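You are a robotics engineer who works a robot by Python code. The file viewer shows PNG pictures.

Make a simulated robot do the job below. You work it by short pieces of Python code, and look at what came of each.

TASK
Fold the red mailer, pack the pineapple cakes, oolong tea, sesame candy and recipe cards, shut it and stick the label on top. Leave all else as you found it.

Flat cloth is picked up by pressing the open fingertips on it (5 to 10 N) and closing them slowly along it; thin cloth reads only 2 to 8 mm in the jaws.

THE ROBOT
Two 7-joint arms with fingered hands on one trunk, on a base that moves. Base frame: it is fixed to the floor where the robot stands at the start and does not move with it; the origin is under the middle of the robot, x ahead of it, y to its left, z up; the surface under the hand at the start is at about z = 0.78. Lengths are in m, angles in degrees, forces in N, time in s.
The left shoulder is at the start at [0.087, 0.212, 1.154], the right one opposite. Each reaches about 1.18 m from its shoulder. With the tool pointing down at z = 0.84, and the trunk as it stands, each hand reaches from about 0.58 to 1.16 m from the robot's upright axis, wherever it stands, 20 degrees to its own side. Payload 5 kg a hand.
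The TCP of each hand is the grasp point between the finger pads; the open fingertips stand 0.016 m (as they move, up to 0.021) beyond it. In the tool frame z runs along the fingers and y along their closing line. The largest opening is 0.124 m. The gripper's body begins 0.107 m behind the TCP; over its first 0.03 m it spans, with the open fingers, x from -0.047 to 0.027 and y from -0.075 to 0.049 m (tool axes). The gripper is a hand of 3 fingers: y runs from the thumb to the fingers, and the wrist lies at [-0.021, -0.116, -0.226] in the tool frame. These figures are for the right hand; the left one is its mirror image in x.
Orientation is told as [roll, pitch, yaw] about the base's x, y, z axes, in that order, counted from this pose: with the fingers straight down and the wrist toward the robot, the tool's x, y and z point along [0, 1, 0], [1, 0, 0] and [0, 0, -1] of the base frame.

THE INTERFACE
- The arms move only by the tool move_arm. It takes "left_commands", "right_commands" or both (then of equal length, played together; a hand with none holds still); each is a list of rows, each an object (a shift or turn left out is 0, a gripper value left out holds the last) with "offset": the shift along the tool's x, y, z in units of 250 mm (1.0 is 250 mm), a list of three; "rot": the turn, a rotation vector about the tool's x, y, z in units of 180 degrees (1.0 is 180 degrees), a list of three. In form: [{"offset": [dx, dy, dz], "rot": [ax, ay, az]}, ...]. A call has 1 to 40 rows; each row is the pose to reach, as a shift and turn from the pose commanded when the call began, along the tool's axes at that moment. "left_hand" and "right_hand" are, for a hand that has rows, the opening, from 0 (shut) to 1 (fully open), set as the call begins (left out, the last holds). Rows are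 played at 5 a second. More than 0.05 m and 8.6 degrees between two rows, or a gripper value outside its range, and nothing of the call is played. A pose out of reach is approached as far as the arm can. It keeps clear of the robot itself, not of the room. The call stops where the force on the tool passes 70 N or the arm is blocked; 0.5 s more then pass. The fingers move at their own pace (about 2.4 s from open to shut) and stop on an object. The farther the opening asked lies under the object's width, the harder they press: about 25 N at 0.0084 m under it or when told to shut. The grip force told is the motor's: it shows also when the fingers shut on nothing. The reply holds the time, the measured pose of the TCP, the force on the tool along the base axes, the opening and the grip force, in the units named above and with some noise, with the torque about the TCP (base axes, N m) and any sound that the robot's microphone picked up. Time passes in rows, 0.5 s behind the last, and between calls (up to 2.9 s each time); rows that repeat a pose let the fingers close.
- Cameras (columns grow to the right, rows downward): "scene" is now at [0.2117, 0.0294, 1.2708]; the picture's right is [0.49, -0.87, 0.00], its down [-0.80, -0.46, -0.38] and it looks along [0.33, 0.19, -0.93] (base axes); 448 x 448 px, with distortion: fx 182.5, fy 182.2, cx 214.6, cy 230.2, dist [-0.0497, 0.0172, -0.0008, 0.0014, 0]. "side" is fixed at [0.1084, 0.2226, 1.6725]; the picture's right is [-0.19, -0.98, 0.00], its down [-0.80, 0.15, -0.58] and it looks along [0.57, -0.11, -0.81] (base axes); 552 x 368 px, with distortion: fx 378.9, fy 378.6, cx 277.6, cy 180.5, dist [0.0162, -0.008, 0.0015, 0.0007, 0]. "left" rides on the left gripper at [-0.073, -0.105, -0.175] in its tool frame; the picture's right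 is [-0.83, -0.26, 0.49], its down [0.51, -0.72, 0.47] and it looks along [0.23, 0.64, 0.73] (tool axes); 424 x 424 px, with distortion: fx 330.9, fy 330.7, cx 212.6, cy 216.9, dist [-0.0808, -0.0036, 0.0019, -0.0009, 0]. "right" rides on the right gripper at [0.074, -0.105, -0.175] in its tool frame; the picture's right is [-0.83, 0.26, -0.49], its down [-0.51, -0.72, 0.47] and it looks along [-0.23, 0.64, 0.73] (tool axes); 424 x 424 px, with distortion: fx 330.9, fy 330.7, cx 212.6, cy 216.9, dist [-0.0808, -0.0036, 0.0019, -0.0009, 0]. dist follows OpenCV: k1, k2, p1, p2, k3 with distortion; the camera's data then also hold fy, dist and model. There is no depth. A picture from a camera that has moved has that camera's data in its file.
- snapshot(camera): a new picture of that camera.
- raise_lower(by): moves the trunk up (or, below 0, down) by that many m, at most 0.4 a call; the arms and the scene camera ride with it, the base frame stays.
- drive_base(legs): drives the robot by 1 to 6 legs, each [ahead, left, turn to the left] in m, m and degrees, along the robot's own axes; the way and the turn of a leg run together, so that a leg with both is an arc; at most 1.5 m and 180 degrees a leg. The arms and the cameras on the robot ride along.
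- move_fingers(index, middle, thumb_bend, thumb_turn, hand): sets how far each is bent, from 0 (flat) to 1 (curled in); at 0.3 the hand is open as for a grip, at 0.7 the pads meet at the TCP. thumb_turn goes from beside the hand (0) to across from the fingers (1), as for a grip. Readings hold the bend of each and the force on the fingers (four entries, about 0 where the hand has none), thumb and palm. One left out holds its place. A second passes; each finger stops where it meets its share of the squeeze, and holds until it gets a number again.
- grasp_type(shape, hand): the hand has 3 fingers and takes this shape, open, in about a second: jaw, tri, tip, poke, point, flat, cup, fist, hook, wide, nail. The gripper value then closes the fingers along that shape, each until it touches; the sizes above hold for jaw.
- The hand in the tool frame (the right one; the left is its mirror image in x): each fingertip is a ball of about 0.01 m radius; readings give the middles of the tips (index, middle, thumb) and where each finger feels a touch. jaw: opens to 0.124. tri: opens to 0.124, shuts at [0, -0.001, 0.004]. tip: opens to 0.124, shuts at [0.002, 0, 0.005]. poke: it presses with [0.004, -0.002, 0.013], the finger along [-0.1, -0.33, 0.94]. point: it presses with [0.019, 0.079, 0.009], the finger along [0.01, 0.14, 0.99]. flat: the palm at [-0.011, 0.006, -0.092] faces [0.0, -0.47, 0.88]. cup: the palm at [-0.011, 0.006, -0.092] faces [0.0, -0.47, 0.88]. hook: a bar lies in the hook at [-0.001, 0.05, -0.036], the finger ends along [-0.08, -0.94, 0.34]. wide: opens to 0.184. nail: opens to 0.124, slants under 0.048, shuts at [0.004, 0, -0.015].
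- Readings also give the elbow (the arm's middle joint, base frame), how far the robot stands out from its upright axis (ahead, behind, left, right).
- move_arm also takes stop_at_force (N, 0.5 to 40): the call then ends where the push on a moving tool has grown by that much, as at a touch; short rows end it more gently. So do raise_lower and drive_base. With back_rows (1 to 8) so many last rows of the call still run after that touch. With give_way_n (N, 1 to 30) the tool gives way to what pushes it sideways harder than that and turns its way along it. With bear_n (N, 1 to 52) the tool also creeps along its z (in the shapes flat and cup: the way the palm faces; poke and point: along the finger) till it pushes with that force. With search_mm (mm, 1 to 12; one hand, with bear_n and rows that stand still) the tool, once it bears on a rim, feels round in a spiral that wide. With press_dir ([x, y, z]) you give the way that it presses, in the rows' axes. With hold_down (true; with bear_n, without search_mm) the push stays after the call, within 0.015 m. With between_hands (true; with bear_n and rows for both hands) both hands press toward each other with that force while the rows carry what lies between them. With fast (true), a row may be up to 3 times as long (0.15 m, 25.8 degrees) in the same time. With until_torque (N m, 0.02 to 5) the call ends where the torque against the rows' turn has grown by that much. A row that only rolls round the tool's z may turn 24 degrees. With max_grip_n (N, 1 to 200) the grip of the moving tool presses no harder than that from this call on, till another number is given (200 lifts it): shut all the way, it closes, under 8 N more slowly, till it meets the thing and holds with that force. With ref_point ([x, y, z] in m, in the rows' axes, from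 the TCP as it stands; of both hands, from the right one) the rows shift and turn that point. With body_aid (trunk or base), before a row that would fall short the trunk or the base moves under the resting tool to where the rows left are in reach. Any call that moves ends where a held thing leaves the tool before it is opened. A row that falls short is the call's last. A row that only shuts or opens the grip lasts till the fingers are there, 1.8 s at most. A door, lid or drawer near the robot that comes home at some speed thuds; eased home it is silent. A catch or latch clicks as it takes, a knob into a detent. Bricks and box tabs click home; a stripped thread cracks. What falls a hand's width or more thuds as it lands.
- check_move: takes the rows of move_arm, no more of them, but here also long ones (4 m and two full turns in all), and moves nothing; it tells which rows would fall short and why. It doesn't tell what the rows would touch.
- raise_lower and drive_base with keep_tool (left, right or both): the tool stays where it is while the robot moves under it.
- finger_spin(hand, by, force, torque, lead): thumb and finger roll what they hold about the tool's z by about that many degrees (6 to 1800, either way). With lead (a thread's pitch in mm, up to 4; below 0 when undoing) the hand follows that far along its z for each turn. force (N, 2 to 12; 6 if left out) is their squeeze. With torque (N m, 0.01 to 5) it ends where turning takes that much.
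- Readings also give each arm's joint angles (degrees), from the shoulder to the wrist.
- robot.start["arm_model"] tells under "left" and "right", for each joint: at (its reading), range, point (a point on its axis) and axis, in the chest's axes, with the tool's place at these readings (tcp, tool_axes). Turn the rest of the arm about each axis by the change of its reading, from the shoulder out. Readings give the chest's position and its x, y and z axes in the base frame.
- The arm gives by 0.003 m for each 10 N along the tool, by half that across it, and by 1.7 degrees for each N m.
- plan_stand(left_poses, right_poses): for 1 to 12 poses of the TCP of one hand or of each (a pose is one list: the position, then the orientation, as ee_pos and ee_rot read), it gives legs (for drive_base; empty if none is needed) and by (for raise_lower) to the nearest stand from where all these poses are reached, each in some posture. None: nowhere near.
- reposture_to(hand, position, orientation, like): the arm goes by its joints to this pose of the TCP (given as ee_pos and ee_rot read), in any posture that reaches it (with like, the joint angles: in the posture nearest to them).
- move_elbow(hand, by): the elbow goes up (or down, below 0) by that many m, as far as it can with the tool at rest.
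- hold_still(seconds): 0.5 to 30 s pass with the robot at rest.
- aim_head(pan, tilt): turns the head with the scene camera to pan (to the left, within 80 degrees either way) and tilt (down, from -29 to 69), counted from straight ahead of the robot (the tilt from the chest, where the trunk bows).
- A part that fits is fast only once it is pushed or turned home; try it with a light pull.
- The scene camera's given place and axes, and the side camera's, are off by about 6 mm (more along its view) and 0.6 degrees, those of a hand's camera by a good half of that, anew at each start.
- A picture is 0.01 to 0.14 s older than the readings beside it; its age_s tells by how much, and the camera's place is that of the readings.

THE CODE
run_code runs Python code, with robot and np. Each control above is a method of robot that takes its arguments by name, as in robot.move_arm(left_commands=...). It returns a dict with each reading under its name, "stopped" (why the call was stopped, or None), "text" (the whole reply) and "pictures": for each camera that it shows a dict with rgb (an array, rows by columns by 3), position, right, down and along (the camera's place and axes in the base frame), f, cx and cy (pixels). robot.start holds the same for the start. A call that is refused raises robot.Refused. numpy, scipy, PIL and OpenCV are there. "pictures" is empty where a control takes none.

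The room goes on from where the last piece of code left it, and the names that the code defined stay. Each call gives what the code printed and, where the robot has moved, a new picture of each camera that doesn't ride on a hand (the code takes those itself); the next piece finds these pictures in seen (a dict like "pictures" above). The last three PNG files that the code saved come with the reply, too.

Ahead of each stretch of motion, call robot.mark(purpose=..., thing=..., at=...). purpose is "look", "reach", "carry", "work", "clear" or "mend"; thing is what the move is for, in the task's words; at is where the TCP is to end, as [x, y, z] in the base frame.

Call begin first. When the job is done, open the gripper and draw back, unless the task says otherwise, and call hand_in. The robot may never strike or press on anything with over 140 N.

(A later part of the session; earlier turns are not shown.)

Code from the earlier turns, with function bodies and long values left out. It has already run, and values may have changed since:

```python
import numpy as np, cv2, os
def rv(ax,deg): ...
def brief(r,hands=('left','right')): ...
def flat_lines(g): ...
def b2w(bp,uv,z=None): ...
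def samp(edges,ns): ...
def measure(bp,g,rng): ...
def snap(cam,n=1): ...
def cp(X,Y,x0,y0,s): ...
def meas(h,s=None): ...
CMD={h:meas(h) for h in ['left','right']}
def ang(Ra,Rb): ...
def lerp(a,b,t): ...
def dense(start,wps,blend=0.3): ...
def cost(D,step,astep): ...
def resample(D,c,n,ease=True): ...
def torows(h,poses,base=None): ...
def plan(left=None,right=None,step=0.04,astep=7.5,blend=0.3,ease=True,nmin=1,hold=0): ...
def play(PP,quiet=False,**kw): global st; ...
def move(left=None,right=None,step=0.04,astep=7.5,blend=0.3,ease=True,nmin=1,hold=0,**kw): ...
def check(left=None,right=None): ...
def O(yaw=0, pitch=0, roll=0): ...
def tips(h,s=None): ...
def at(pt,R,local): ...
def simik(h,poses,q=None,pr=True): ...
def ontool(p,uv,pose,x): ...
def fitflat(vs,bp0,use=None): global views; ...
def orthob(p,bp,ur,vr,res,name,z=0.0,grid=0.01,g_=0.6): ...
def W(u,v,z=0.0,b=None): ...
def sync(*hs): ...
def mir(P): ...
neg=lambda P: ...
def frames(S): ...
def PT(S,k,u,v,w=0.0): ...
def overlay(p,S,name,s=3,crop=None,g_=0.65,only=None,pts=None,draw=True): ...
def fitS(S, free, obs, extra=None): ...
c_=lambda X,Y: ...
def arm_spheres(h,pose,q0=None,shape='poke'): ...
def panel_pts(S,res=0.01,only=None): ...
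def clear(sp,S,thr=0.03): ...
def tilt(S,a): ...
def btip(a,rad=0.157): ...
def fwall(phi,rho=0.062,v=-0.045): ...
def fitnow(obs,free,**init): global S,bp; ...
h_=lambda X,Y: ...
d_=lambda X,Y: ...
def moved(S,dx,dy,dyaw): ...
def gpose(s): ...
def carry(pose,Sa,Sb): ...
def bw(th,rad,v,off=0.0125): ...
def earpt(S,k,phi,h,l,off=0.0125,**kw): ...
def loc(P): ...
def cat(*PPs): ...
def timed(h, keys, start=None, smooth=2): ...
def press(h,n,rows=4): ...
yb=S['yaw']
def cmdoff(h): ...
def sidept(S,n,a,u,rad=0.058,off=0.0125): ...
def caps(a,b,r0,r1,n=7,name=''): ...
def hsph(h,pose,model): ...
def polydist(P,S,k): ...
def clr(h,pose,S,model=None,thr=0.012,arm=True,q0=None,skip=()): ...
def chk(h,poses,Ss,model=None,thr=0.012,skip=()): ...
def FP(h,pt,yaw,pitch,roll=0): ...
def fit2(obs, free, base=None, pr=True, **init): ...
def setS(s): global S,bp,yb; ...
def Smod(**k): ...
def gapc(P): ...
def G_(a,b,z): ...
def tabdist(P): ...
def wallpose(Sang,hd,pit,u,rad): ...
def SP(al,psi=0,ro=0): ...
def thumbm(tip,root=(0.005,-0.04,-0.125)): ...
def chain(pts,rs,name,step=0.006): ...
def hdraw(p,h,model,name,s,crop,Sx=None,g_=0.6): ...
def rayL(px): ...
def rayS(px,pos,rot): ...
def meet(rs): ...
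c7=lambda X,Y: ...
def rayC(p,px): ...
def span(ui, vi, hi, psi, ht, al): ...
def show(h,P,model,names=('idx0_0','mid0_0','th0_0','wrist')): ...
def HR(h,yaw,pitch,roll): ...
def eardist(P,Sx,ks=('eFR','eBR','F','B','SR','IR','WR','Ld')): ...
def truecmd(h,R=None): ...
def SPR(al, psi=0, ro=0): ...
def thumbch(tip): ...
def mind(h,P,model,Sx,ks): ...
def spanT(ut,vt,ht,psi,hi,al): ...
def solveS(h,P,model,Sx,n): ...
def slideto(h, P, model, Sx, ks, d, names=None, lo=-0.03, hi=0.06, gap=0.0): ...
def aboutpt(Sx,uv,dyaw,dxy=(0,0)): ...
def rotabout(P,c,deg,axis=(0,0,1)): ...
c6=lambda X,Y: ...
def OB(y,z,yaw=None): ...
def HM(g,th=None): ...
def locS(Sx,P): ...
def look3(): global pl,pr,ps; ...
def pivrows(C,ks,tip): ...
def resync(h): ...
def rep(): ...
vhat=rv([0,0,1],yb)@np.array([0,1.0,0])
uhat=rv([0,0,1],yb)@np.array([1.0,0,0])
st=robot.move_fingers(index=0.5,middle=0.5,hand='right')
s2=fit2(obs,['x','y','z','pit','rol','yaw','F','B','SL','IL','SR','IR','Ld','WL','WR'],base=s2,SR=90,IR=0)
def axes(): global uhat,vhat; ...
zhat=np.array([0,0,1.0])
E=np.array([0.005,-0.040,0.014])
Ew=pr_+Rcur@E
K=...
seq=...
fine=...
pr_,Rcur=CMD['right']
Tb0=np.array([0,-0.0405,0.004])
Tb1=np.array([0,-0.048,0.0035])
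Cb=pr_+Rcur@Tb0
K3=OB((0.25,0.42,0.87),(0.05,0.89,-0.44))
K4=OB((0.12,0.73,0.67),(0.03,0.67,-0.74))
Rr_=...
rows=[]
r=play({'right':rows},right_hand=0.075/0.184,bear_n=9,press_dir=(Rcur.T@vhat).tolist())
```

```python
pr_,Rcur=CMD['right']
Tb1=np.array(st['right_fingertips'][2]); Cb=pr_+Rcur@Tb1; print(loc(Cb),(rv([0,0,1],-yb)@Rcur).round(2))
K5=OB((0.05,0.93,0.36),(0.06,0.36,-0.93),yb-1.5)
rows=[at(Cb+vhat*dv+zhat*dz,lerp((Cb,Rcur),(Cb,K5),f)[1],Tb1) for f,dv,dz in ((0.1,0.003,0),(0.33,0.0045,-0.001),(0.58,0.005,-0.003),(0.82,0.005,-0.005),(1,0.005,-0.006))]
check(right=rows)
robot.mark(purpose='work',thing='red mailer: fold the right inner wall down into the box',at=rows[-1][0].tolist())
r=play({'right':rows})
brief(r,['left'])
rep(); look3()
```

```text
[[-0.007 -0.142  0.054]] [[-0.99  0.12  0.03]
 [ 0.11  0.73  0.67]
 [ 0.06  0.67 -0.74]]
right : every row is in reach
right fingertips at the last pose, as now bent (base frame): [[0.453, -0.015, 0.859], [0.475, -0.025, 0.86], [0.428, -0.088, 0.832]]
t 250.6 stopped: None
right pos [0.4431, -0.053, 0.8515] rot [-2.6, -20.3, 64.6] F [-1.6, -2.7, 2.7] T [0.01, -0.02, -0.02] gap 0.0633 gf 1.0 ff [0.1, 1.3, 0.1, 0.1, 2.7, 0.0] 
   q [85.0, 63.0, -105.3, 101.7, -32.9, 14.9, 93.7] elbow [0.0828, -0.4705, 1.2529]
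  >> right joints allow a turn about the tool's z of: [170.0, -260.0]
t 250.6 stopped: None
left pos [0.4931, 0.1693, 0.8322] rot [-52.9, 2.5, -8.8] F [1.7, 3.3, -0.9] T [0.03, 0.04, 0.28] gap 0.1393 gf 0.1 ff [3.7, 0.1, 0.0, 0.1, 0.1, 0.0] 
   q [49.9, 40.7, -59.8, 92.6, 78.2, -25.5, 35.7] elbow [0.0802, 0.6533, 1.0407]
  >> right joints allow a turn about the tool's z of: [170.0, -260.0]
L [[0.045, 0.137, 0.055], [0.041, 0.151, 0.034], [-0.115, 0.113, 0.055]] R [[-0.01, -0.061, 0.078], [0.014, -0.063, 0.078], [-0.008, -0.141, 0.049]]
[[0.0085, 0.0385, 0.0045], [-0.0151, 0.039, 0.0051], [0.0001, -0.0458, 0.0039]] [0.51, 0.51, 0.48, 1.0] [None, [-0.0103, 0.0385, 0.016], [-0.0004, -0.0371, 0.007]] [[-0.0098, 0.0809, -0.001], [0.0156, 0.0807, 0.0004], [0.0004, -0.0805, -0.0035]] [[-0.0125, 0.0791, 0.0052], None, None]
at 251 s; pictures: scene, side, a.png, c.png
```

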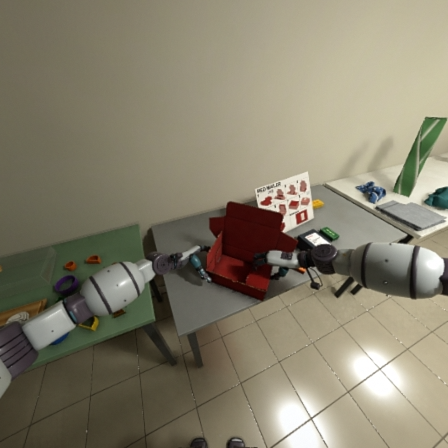

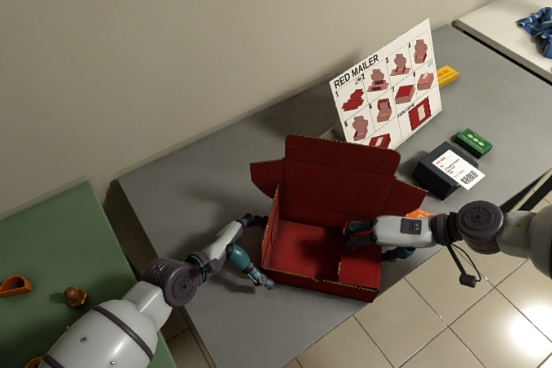

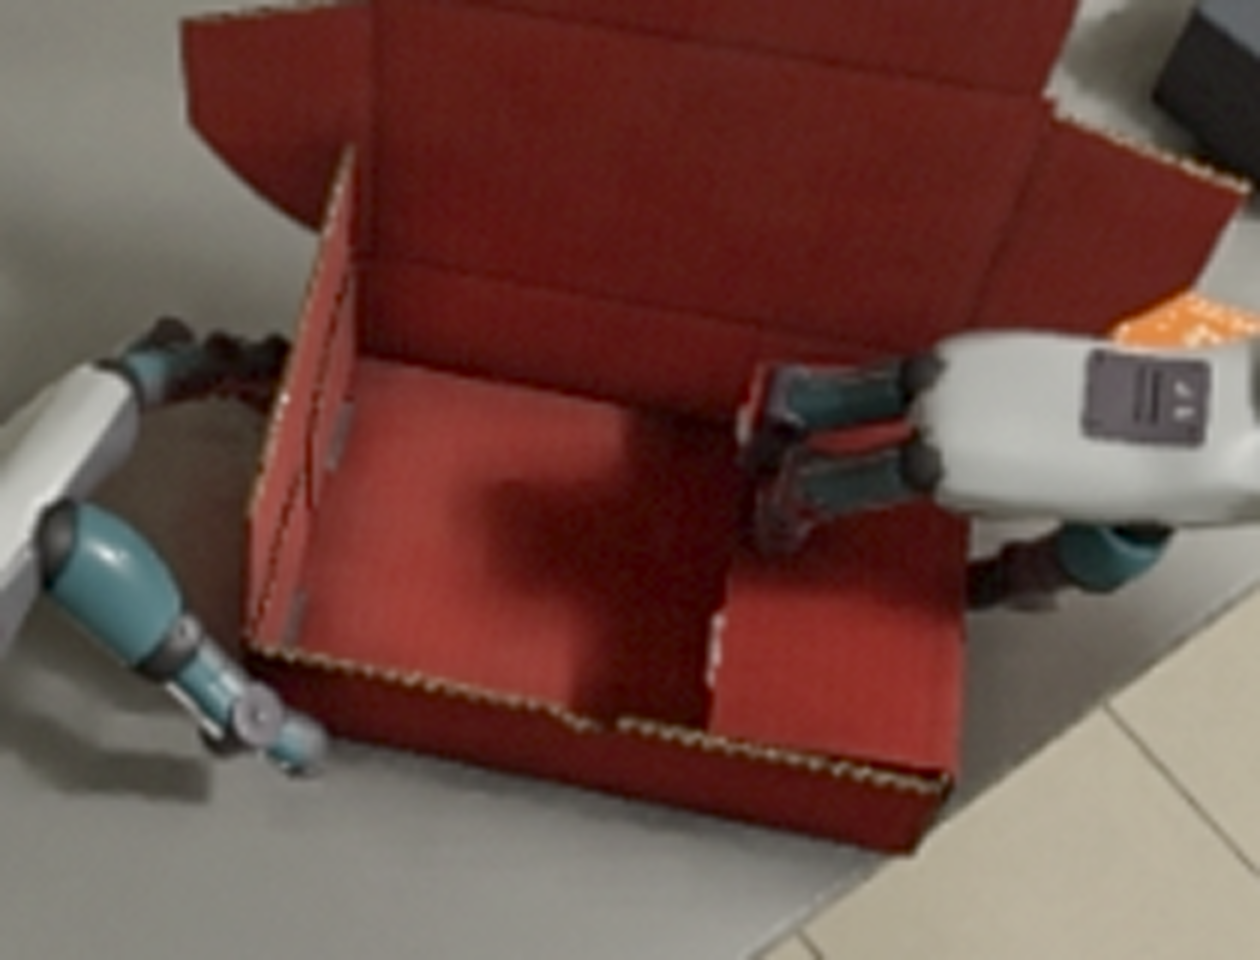

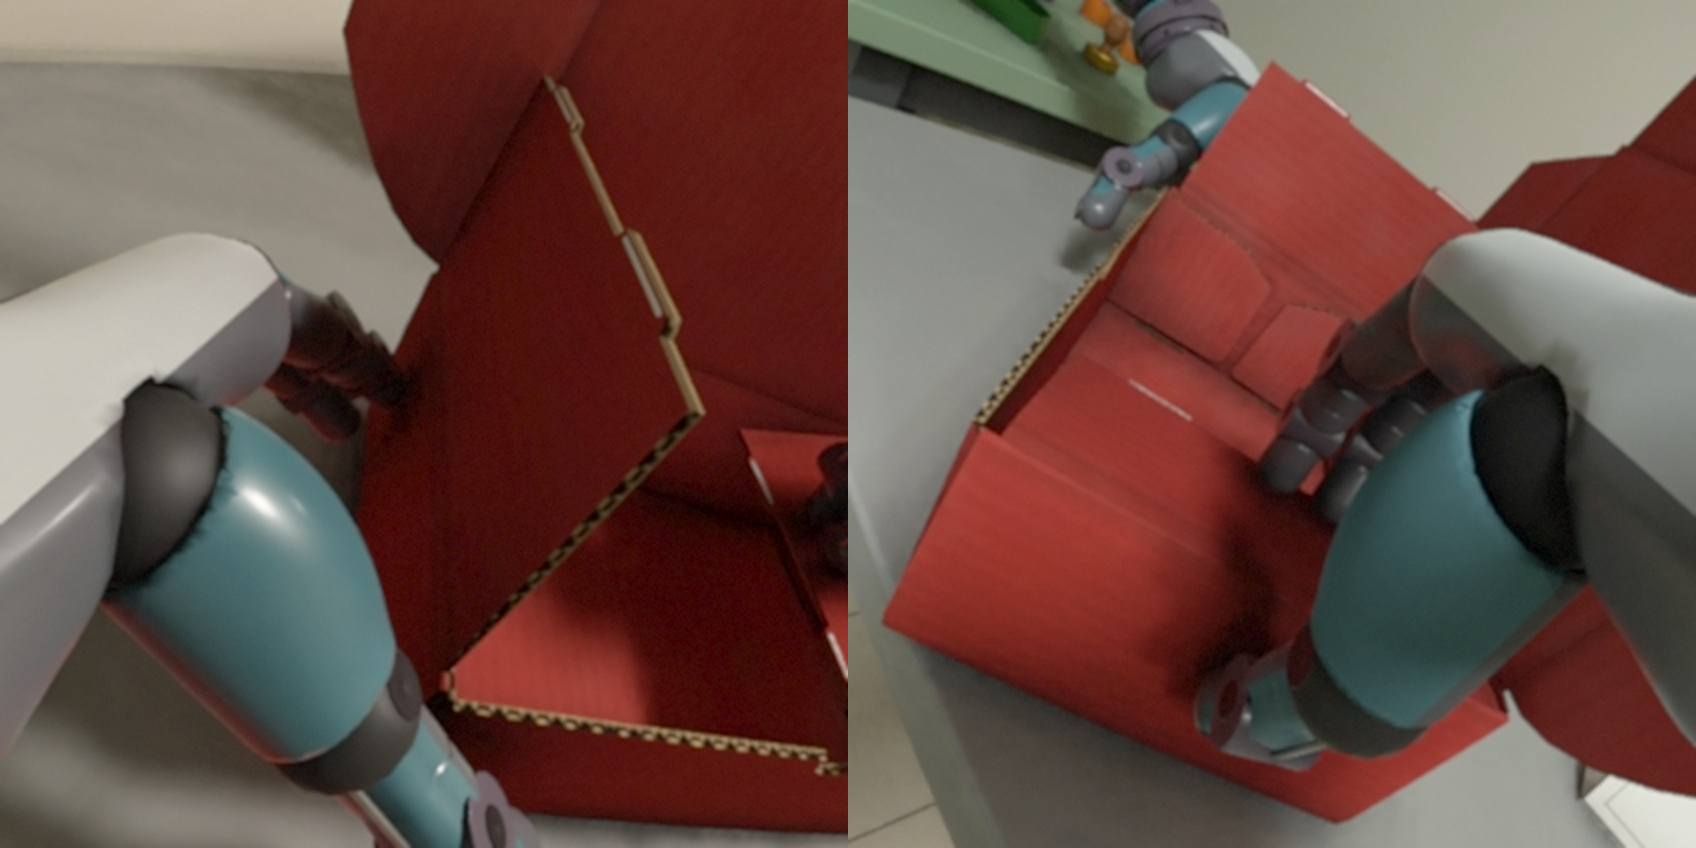

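```python
pr_,Rcur=CMD['right']
d=-vhat*0.022-zhat*0.021
rows=[(pr_+d*f,Rcur) for f in (0.2,0.42,0.64,0.85,1,1,1,1)]
robot.mark(purpose='work',thing='red mailer: press the right inner wall out against the ears',at=rows[-1][0].tolist())
r=play({'right':rows},right_hand=0.0,max_grip_n=20)
brief(r,['left'])
rep(); look3()
```

```text
t 252.5 stopped: None
right pos [0.4357, -0.0715, 0.8317] rot [-2.5, -20.2, 64.8] F [-0.6, -0.3, 3.0] T [-0.09, 0.04, -0.01] gap 0.0447 gf 5.1 ff [2.2, 0.9, 0.0, 0.0, 4.3, 0.0] 
   q [80.1, 64.2, -101.5, 100.0, -30.9, 16.9, 89.1] elbow [0.0701, -0.4744, 1.2374]
  >> right joints allow a turn about the tool's z of: [190.0, -260.0]
t 252.5 stopped: None
left pos [0.493, 0.1679, 0.833] rot [-52.9, 2.5, -9.2] F [0.2, 1.6, -0.3] T [0.04, 0.05, 0.06] gap 0.1403 gf 0.1 ff [1.1, 0.1, 0.0, 0.0, 0.0, 0.0] 
   q [50.0, 40.7, -59.8, 92.5, 78.8, -25.6, 35.0] elbow [0.0799, 0.6491, 1.042]
  >> right joints allow a turn about the tool's z of: [190.0, -260.0]
L [[0.044, 0.135, 0.055], [0.042, 0.149, 0.034], [-0.114, 0.112, 0.056]] R [[-0.011, -0.09, 0.055], [0.013, -0.09, 0.056], [-0.007, -0.151, 0.034]]
[[0.0085, 0.029, 0.0046], [-0.0159, 0.0313, 0.0052], [-0.0008, -0.0351, 0.0038]] [0.57, 0.56, 0.54, 1.0] [[0.0093, 0.0236, 0.0097], [-0.016, 0.023, 0.0096], [0.0017, -0.0276, 0.0057]] [[-0.0088, 0.079, -0.0009], [0.0156, 0.0807, 0.0004], [0.0004, -0.0805, -0.0035]] [[-0.0136, 0.077, 0.0048], None, None]
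at 253 s; pictures: scene, side, a.png, c.png
```

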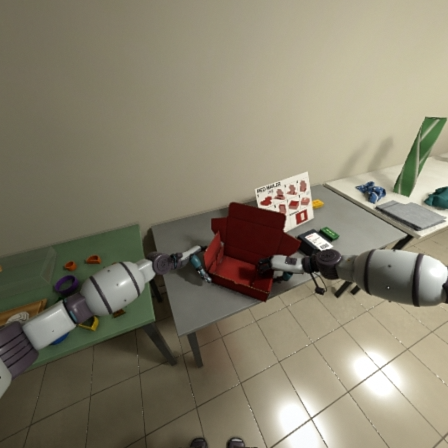

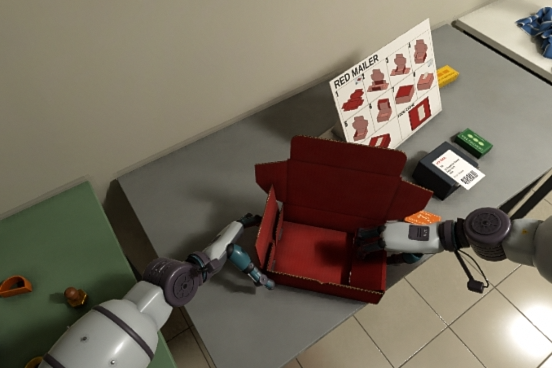

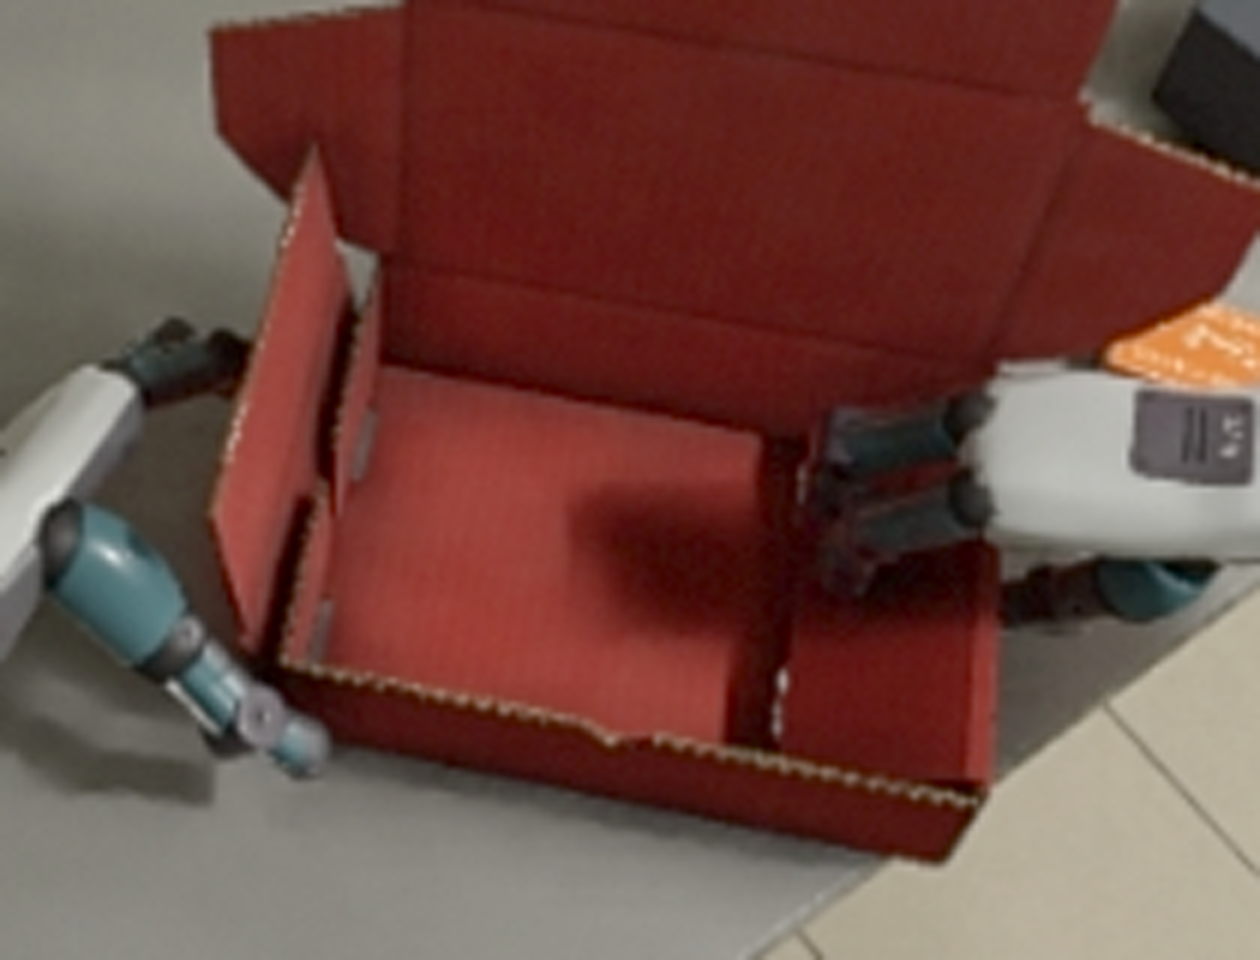

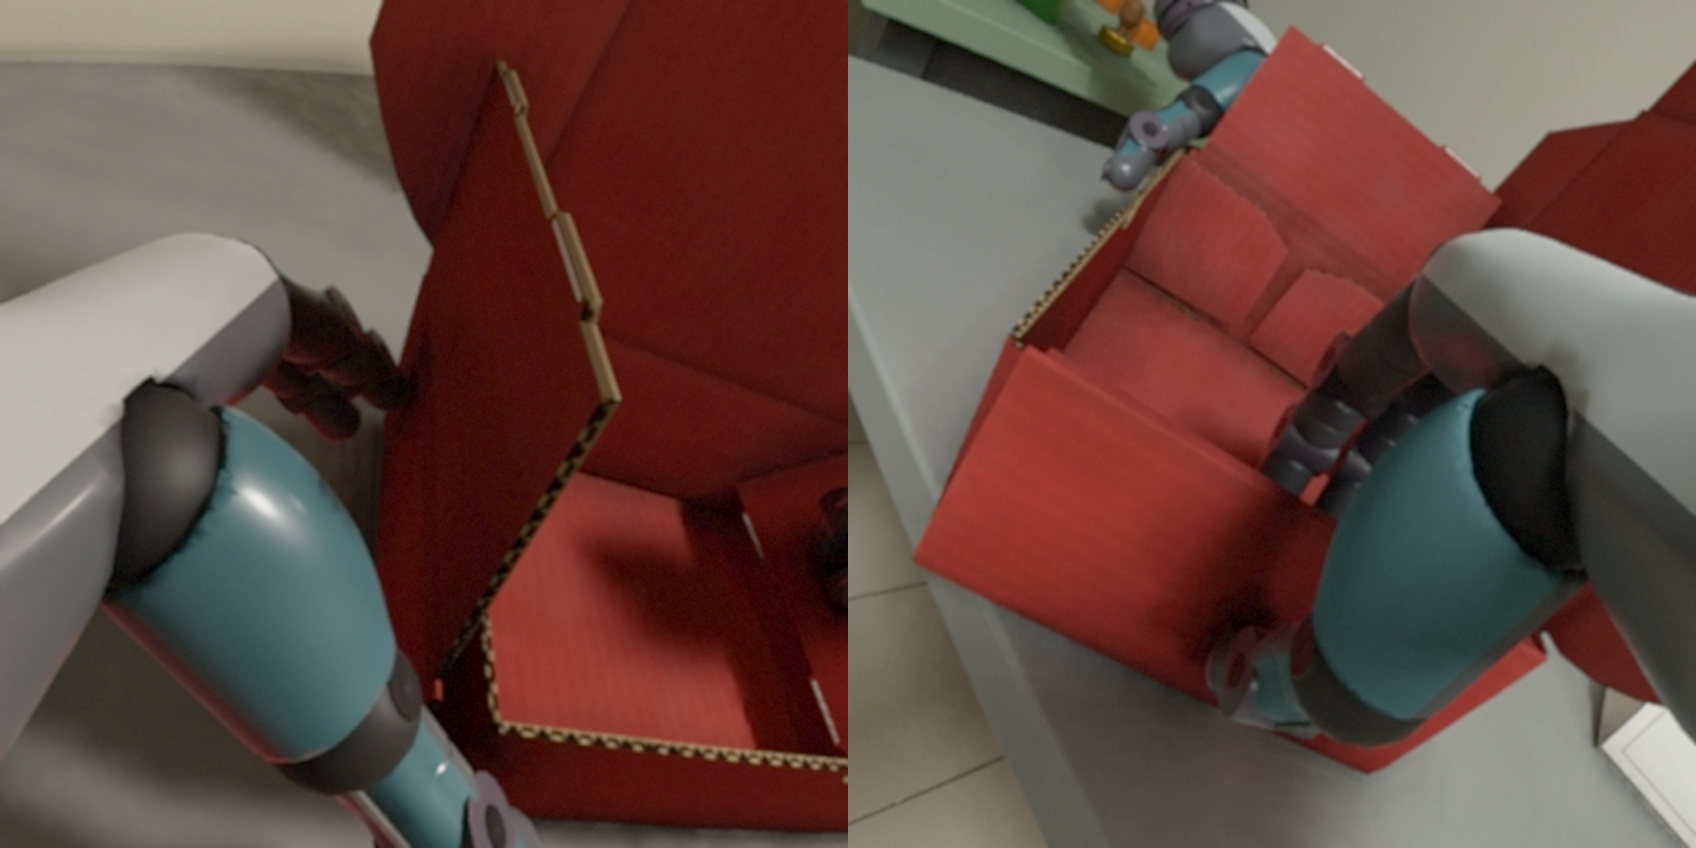

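```python
r=play({'right':[CMD['right']]*7},right_hand=0.0,max_grip_n=20)
brief(r,['left'])
rep(); look3()
```

```text
t 254.2 stopped: None
right pos [0.4363, -0.0741, 0.8303] rot [-2.5, -20.2, 64.6] F [-0.6, -1.4, 1.5] T [-0.04, 0.03, 0.0] gap 0.0447 gf 5.3 ff [2.1, 0.8, 0.0, 0.0, 4.1, 0.0] 
   q [80.1, 64.2, -101.5, 100.0, -30.9, 16.8, 89.1] elbow [0.0697, -0.4761, 1.2379]
  >> right joints allow a turn about the tool's z of: [190.0, -260.0]
t 254.2 stopped: None
left pos [0.4933, 0.1681, 0.833] rot [-52.9, 2.4, -9.1] F [1.7, 0.9, -0.4] T [-0.01, 0.06, 0.11] gap 0.1398 gf 0.0 ff [1.5, 0.1, 0.0, 0.0, 0.0, 0.0] 
   q [50.0, 40.7, -59.8, 92.5, 78.7, -25.6, 35.0] elbow [0.0799, 0.6491, 1.042]
  >> right joints allow a turn about the tool's z of: [190.0, -260.0]
L [[0.044, 0.136, 0.054], [0.042, 0.149, 0.034], [-0.114, 0.112, 0.056]] R [[-0.009, -0.092, 0.053], [0.015, -0.094, 0.055], [-0.007, -0.153, 0.033]]
[[0.0085, 0.029, 0.0046], [-0.0158, 0.03, 0.0042], [0.001, -0.0344, 0.0034]] [0.57, 0.57, 0.53, 1.0] [[0.0094, 0.0234, 0.0088], [-0.016, 0.0234, 0.0077], [0.001, -0.026, 0.0055]] [[-0.008, 0.0794, -0.0008], [0.0156, 0.0807, 0.0004], [0.0004, -0.0805, -0.0035]] [[-0.0143, 0.0778, 0.0053], None, None]
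at 254 s; pictures: scene, side, a.png, c.png
```

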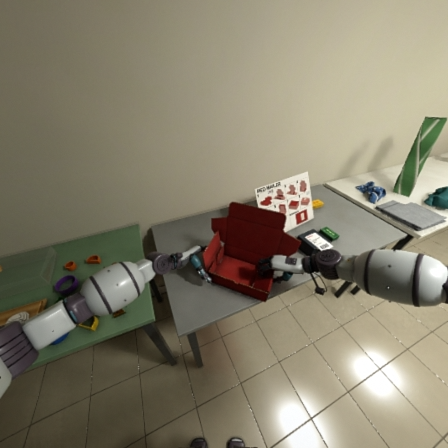

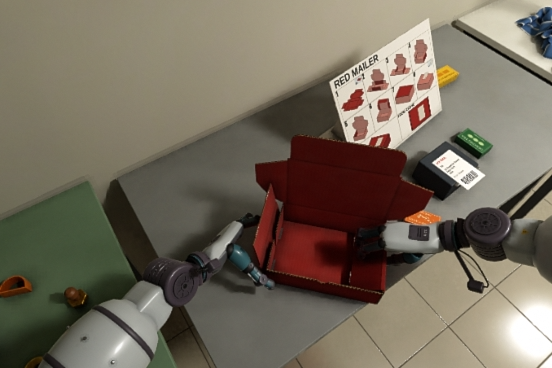

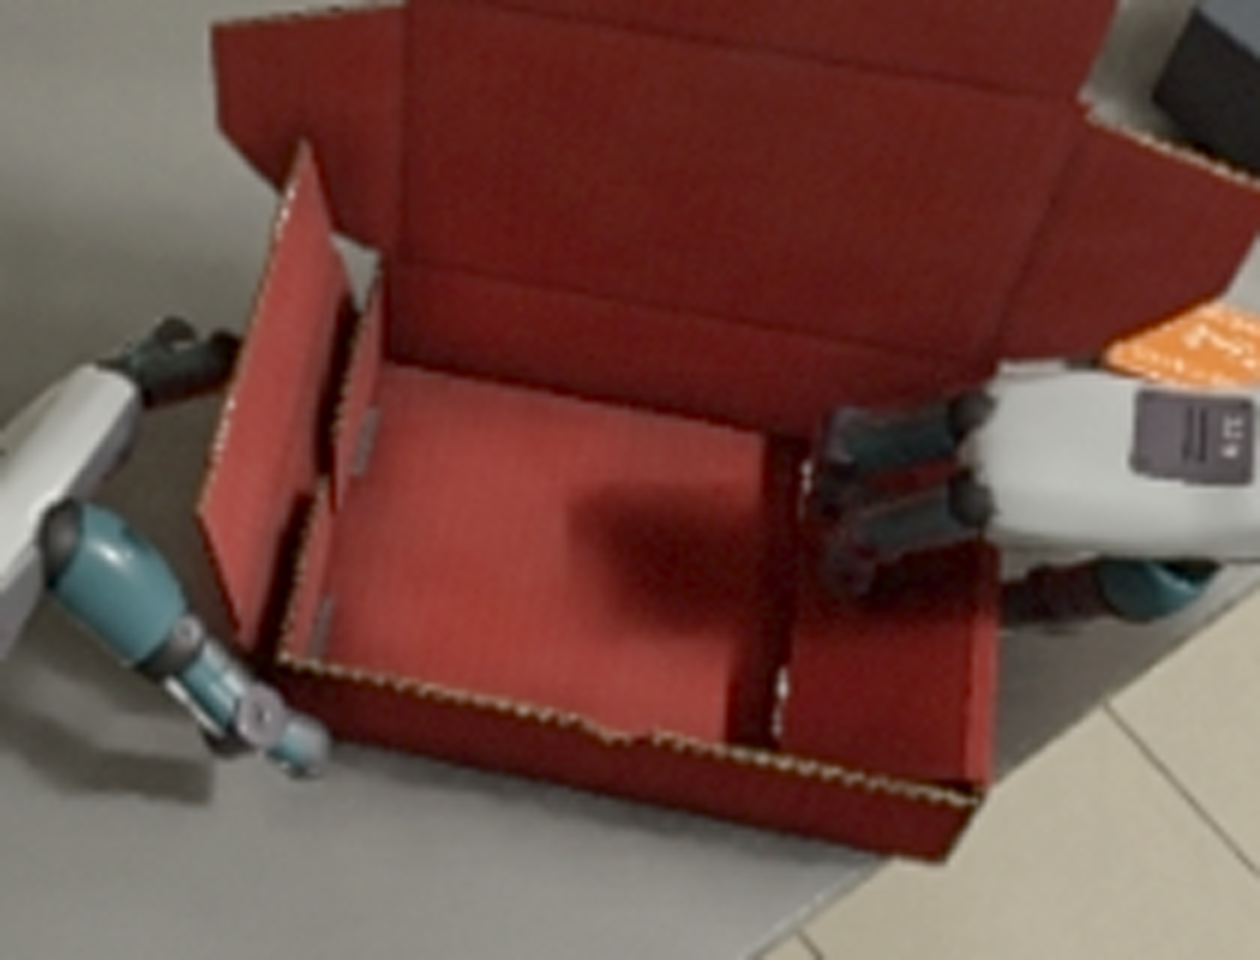

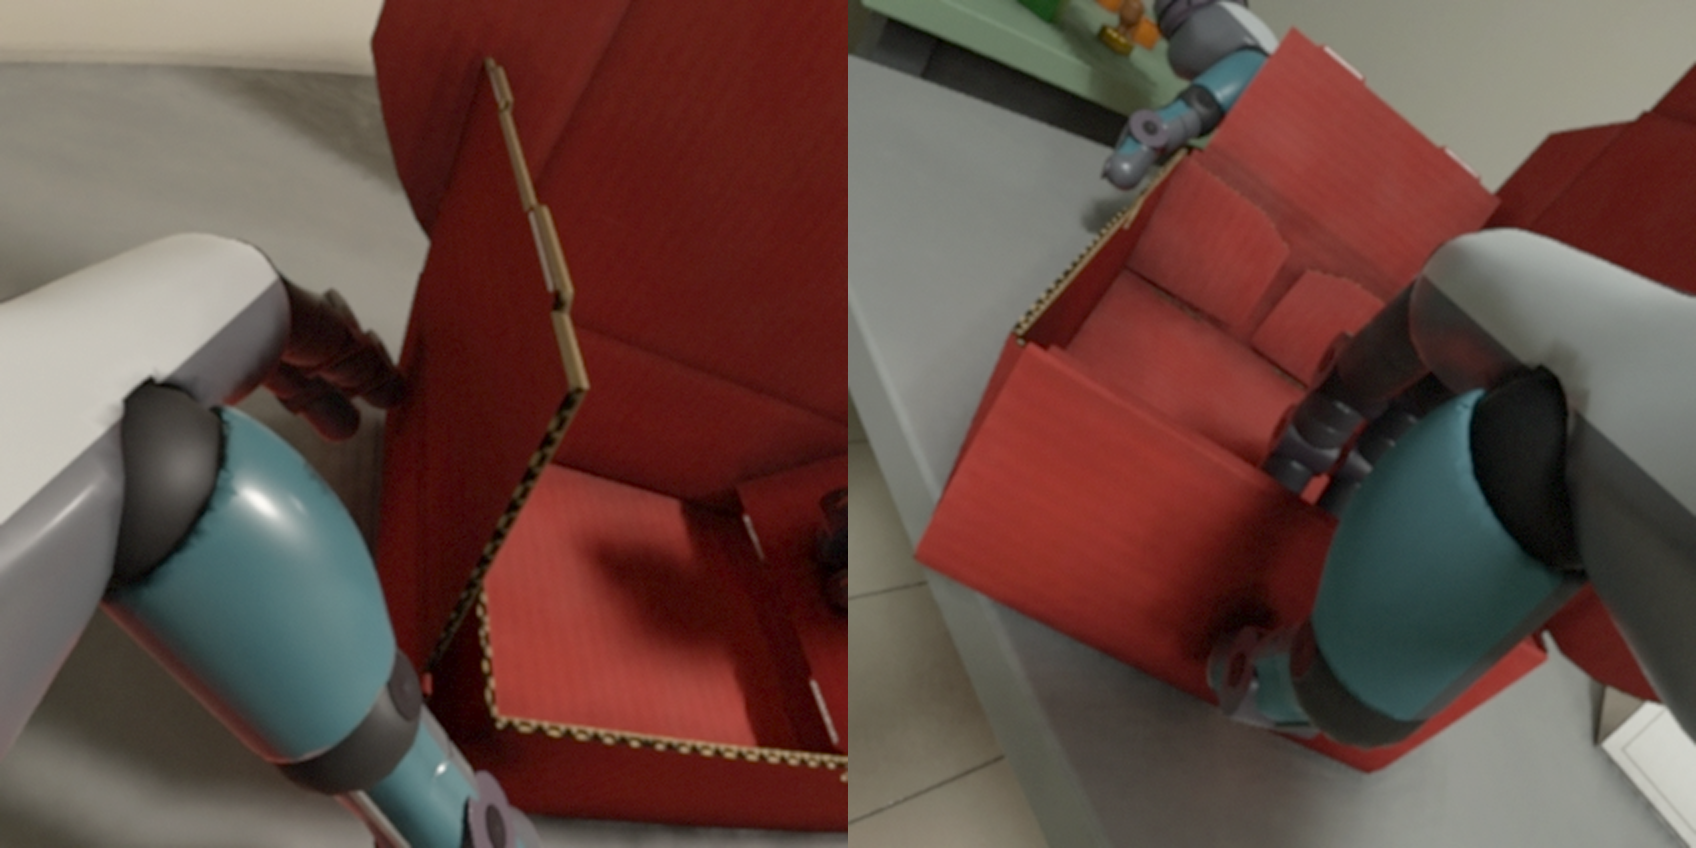

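```python
st=robot.move_fingers(index=0.72,middle=0.72,thumb_bend=0.7,hand='right')
brief(st); rep(); look3()
```

```text
t 255.3 stopped: None
left pos [0.493, 0.168, 0.8329] rot [-52.9, 2.5, -9.1] F [0.6, 1.6, -0.5] T [-0.03, 0.01, 0.15] gap 0.1406 gf 0.1 ff [1.7, 0.0, 0.0, 0.1, 0.1, 0.2] 
   q [50.0, 40.7, -59.8, 92.5, 78.7, -25.6, 35.1] elbow [0.0799, 0.6491, 1.042]
right pos [0.4353, -0.0746, 0.8305] rot [-2.5, -19.9, 64.6] F [-1.6, -2.1, 2.9] T [-0.09, 0.05, -0.01] gap 0.0424 gf 5.0 ff [2.2, 1.1, 0.1, 0.0, 6.3, 0.0] 
   q [80.7, 64.2, -102.2, 100.1, -31.3, 16.7, 89.7] elbow [0.0669, -0.4771, 1.2414]
L [[0.045, 0.136, 0.055], [0.042, 0.149, 0.034], [-0.114, 0.112, 0.056]] R [[-0.011, -0.096, 0.049], [0.014, -0.098, 0.052], [-0.008, -0.15, 0.033]]
[[0.009, 0.0253, 0.0076], [-0.0157, 0.0262, 0.0057], [0.0009, -0.0313, 0.005]] [0.58, 0.59, 0.6, 1.0] [[0.0096, 0.0183, 0.0093], [-0.0157, 0.0184, 0.0087], [0.0013, -0.0225, 0.0082]] [[-0.0089, 0.0801, -0.0011], [0.0156, 0.0807, 0.0004], [0.0004, -0.0805, -0.0035]] [[-0.0139, 0.0774, 0.005], None, None]
at 255 s; pictures: scene, side, a.png, c.png
```

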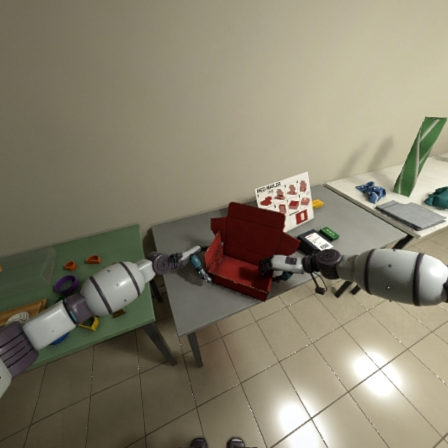

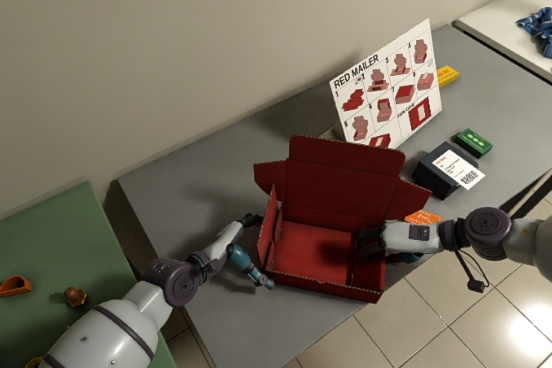

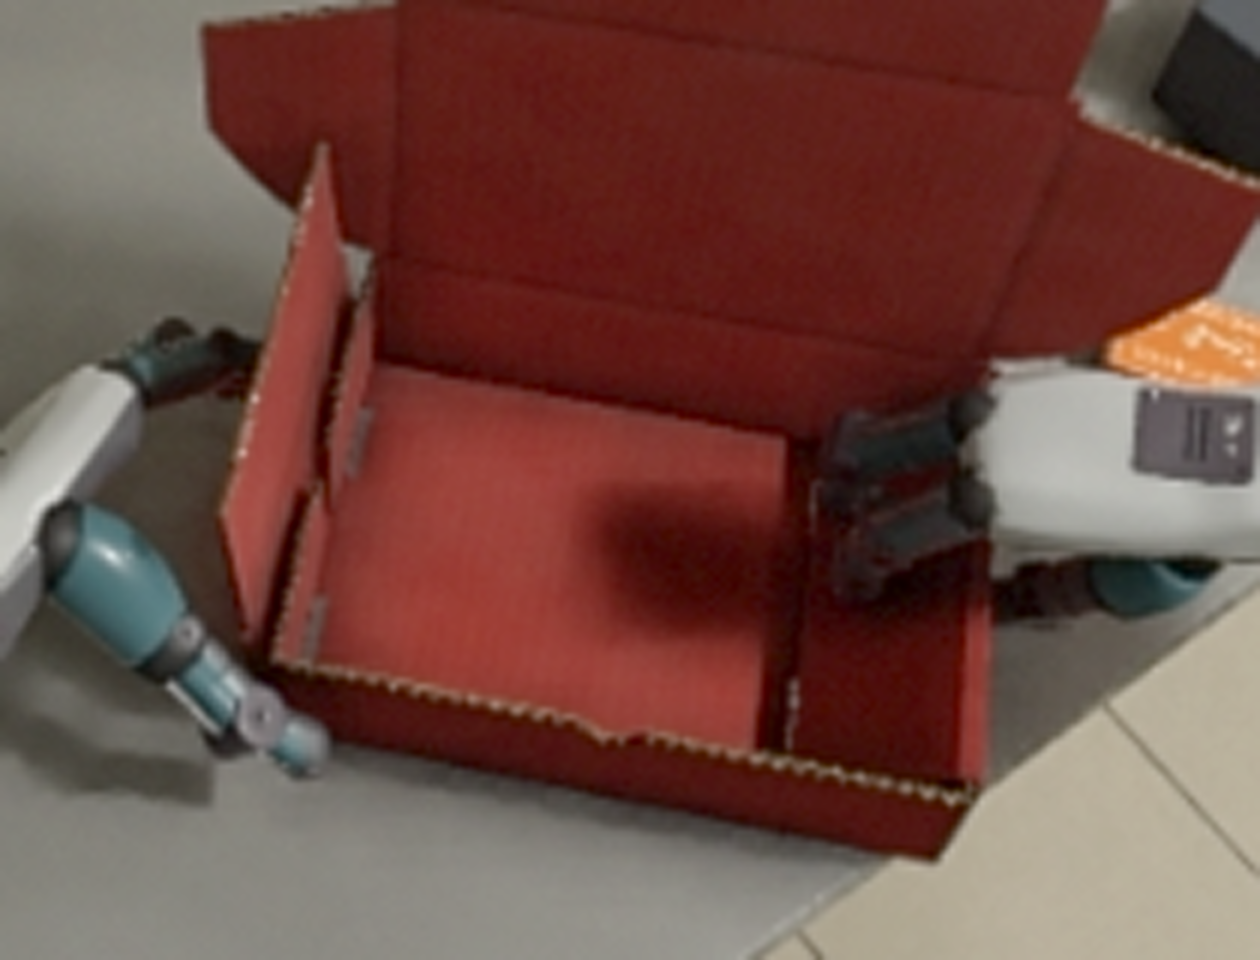

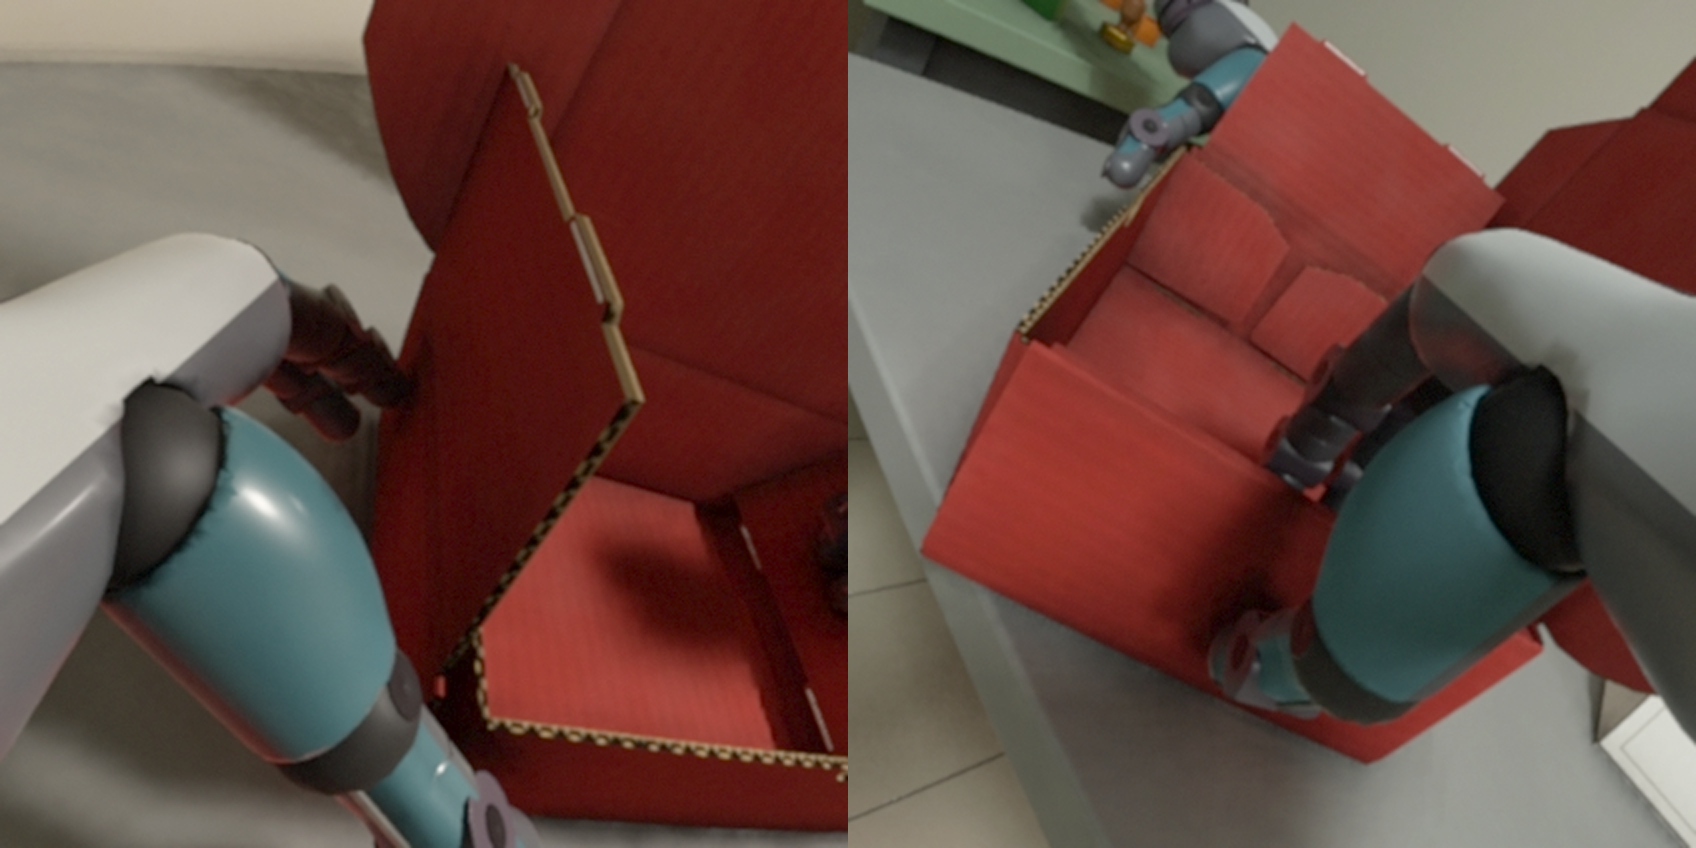

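```python
r=play({'right':[CMD['right']]*8},max_grip_n=200)
brief(r,['left']); rep(); print(st['right_shape']); look3()
```

```text
t 257.2 stopped: None
right pos [0.4354, -0.0744, 0.8304] rot [-2.4, -20.0, 64.6] F [-1.3, -1.8, 2.7] T [-0.08, 0.05, -0.04] gap 0.042 gf 4.2 ff [2.0, 1.2, 0.1, 0.1, 5.5, 0.0] 
   q [80.7, 64.2, -102.1, 100.1, -31.2, 16.7, 89.6] elbow [0.0681, -0.4752, 1.2377]
  >> right joints allow a turn about the tool's z of: [190.0, -260.0]
t 257.2 stopped: None
left pos [0.4931, 0.168, 0.8333] rot [-53.0, 2.5, -9.1] F [0.1, 1.3, 0.2] T [0.0, 0.01, 0.14] gap 0.1397 gf 0.1 ff [1.7, 0.0, 0.0, 0.1, 0.0, 0.0] 
   q [50.0, 40.7, -59.8, 92.5, 78.7, -25.6, 35.1] elbow [0.0799, 0.6491, 1.042]
  >> right joints allow a turn about the tool's z of: [190.0, -260.0]
L [[0.045, 0.136, 0.055], [0.042, 0.149, 0.035], [-0.114, 0.112, 0.056]] R [[-0.012, -0.095, 0.05], [0.014, -0.098, 0.052], [-0.007, -0.149, 0.033]]
[[0.0099, 0.0255, 0.0071], [-0.0157, 0.0262, 0.0057], [0.0003, -0.0303, 0.0052]] [0.58, 0.59, 0.61, 1.0] [[0.0093, 0.0184, 0.0102], [-0.0169, 0.0176, 0.0096], [0.0006, -0.0225, 0.0075]] [[-0.009, 0.0804, -0.001], [0.0156, 0.0807, 0.0004], [0.0004, -0.0805, -0.0035]] [[-0.0145, 0.0784, 0.005], None, None]
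fingers
at 257 s; pictures: scene, side, a.png, c.png
```

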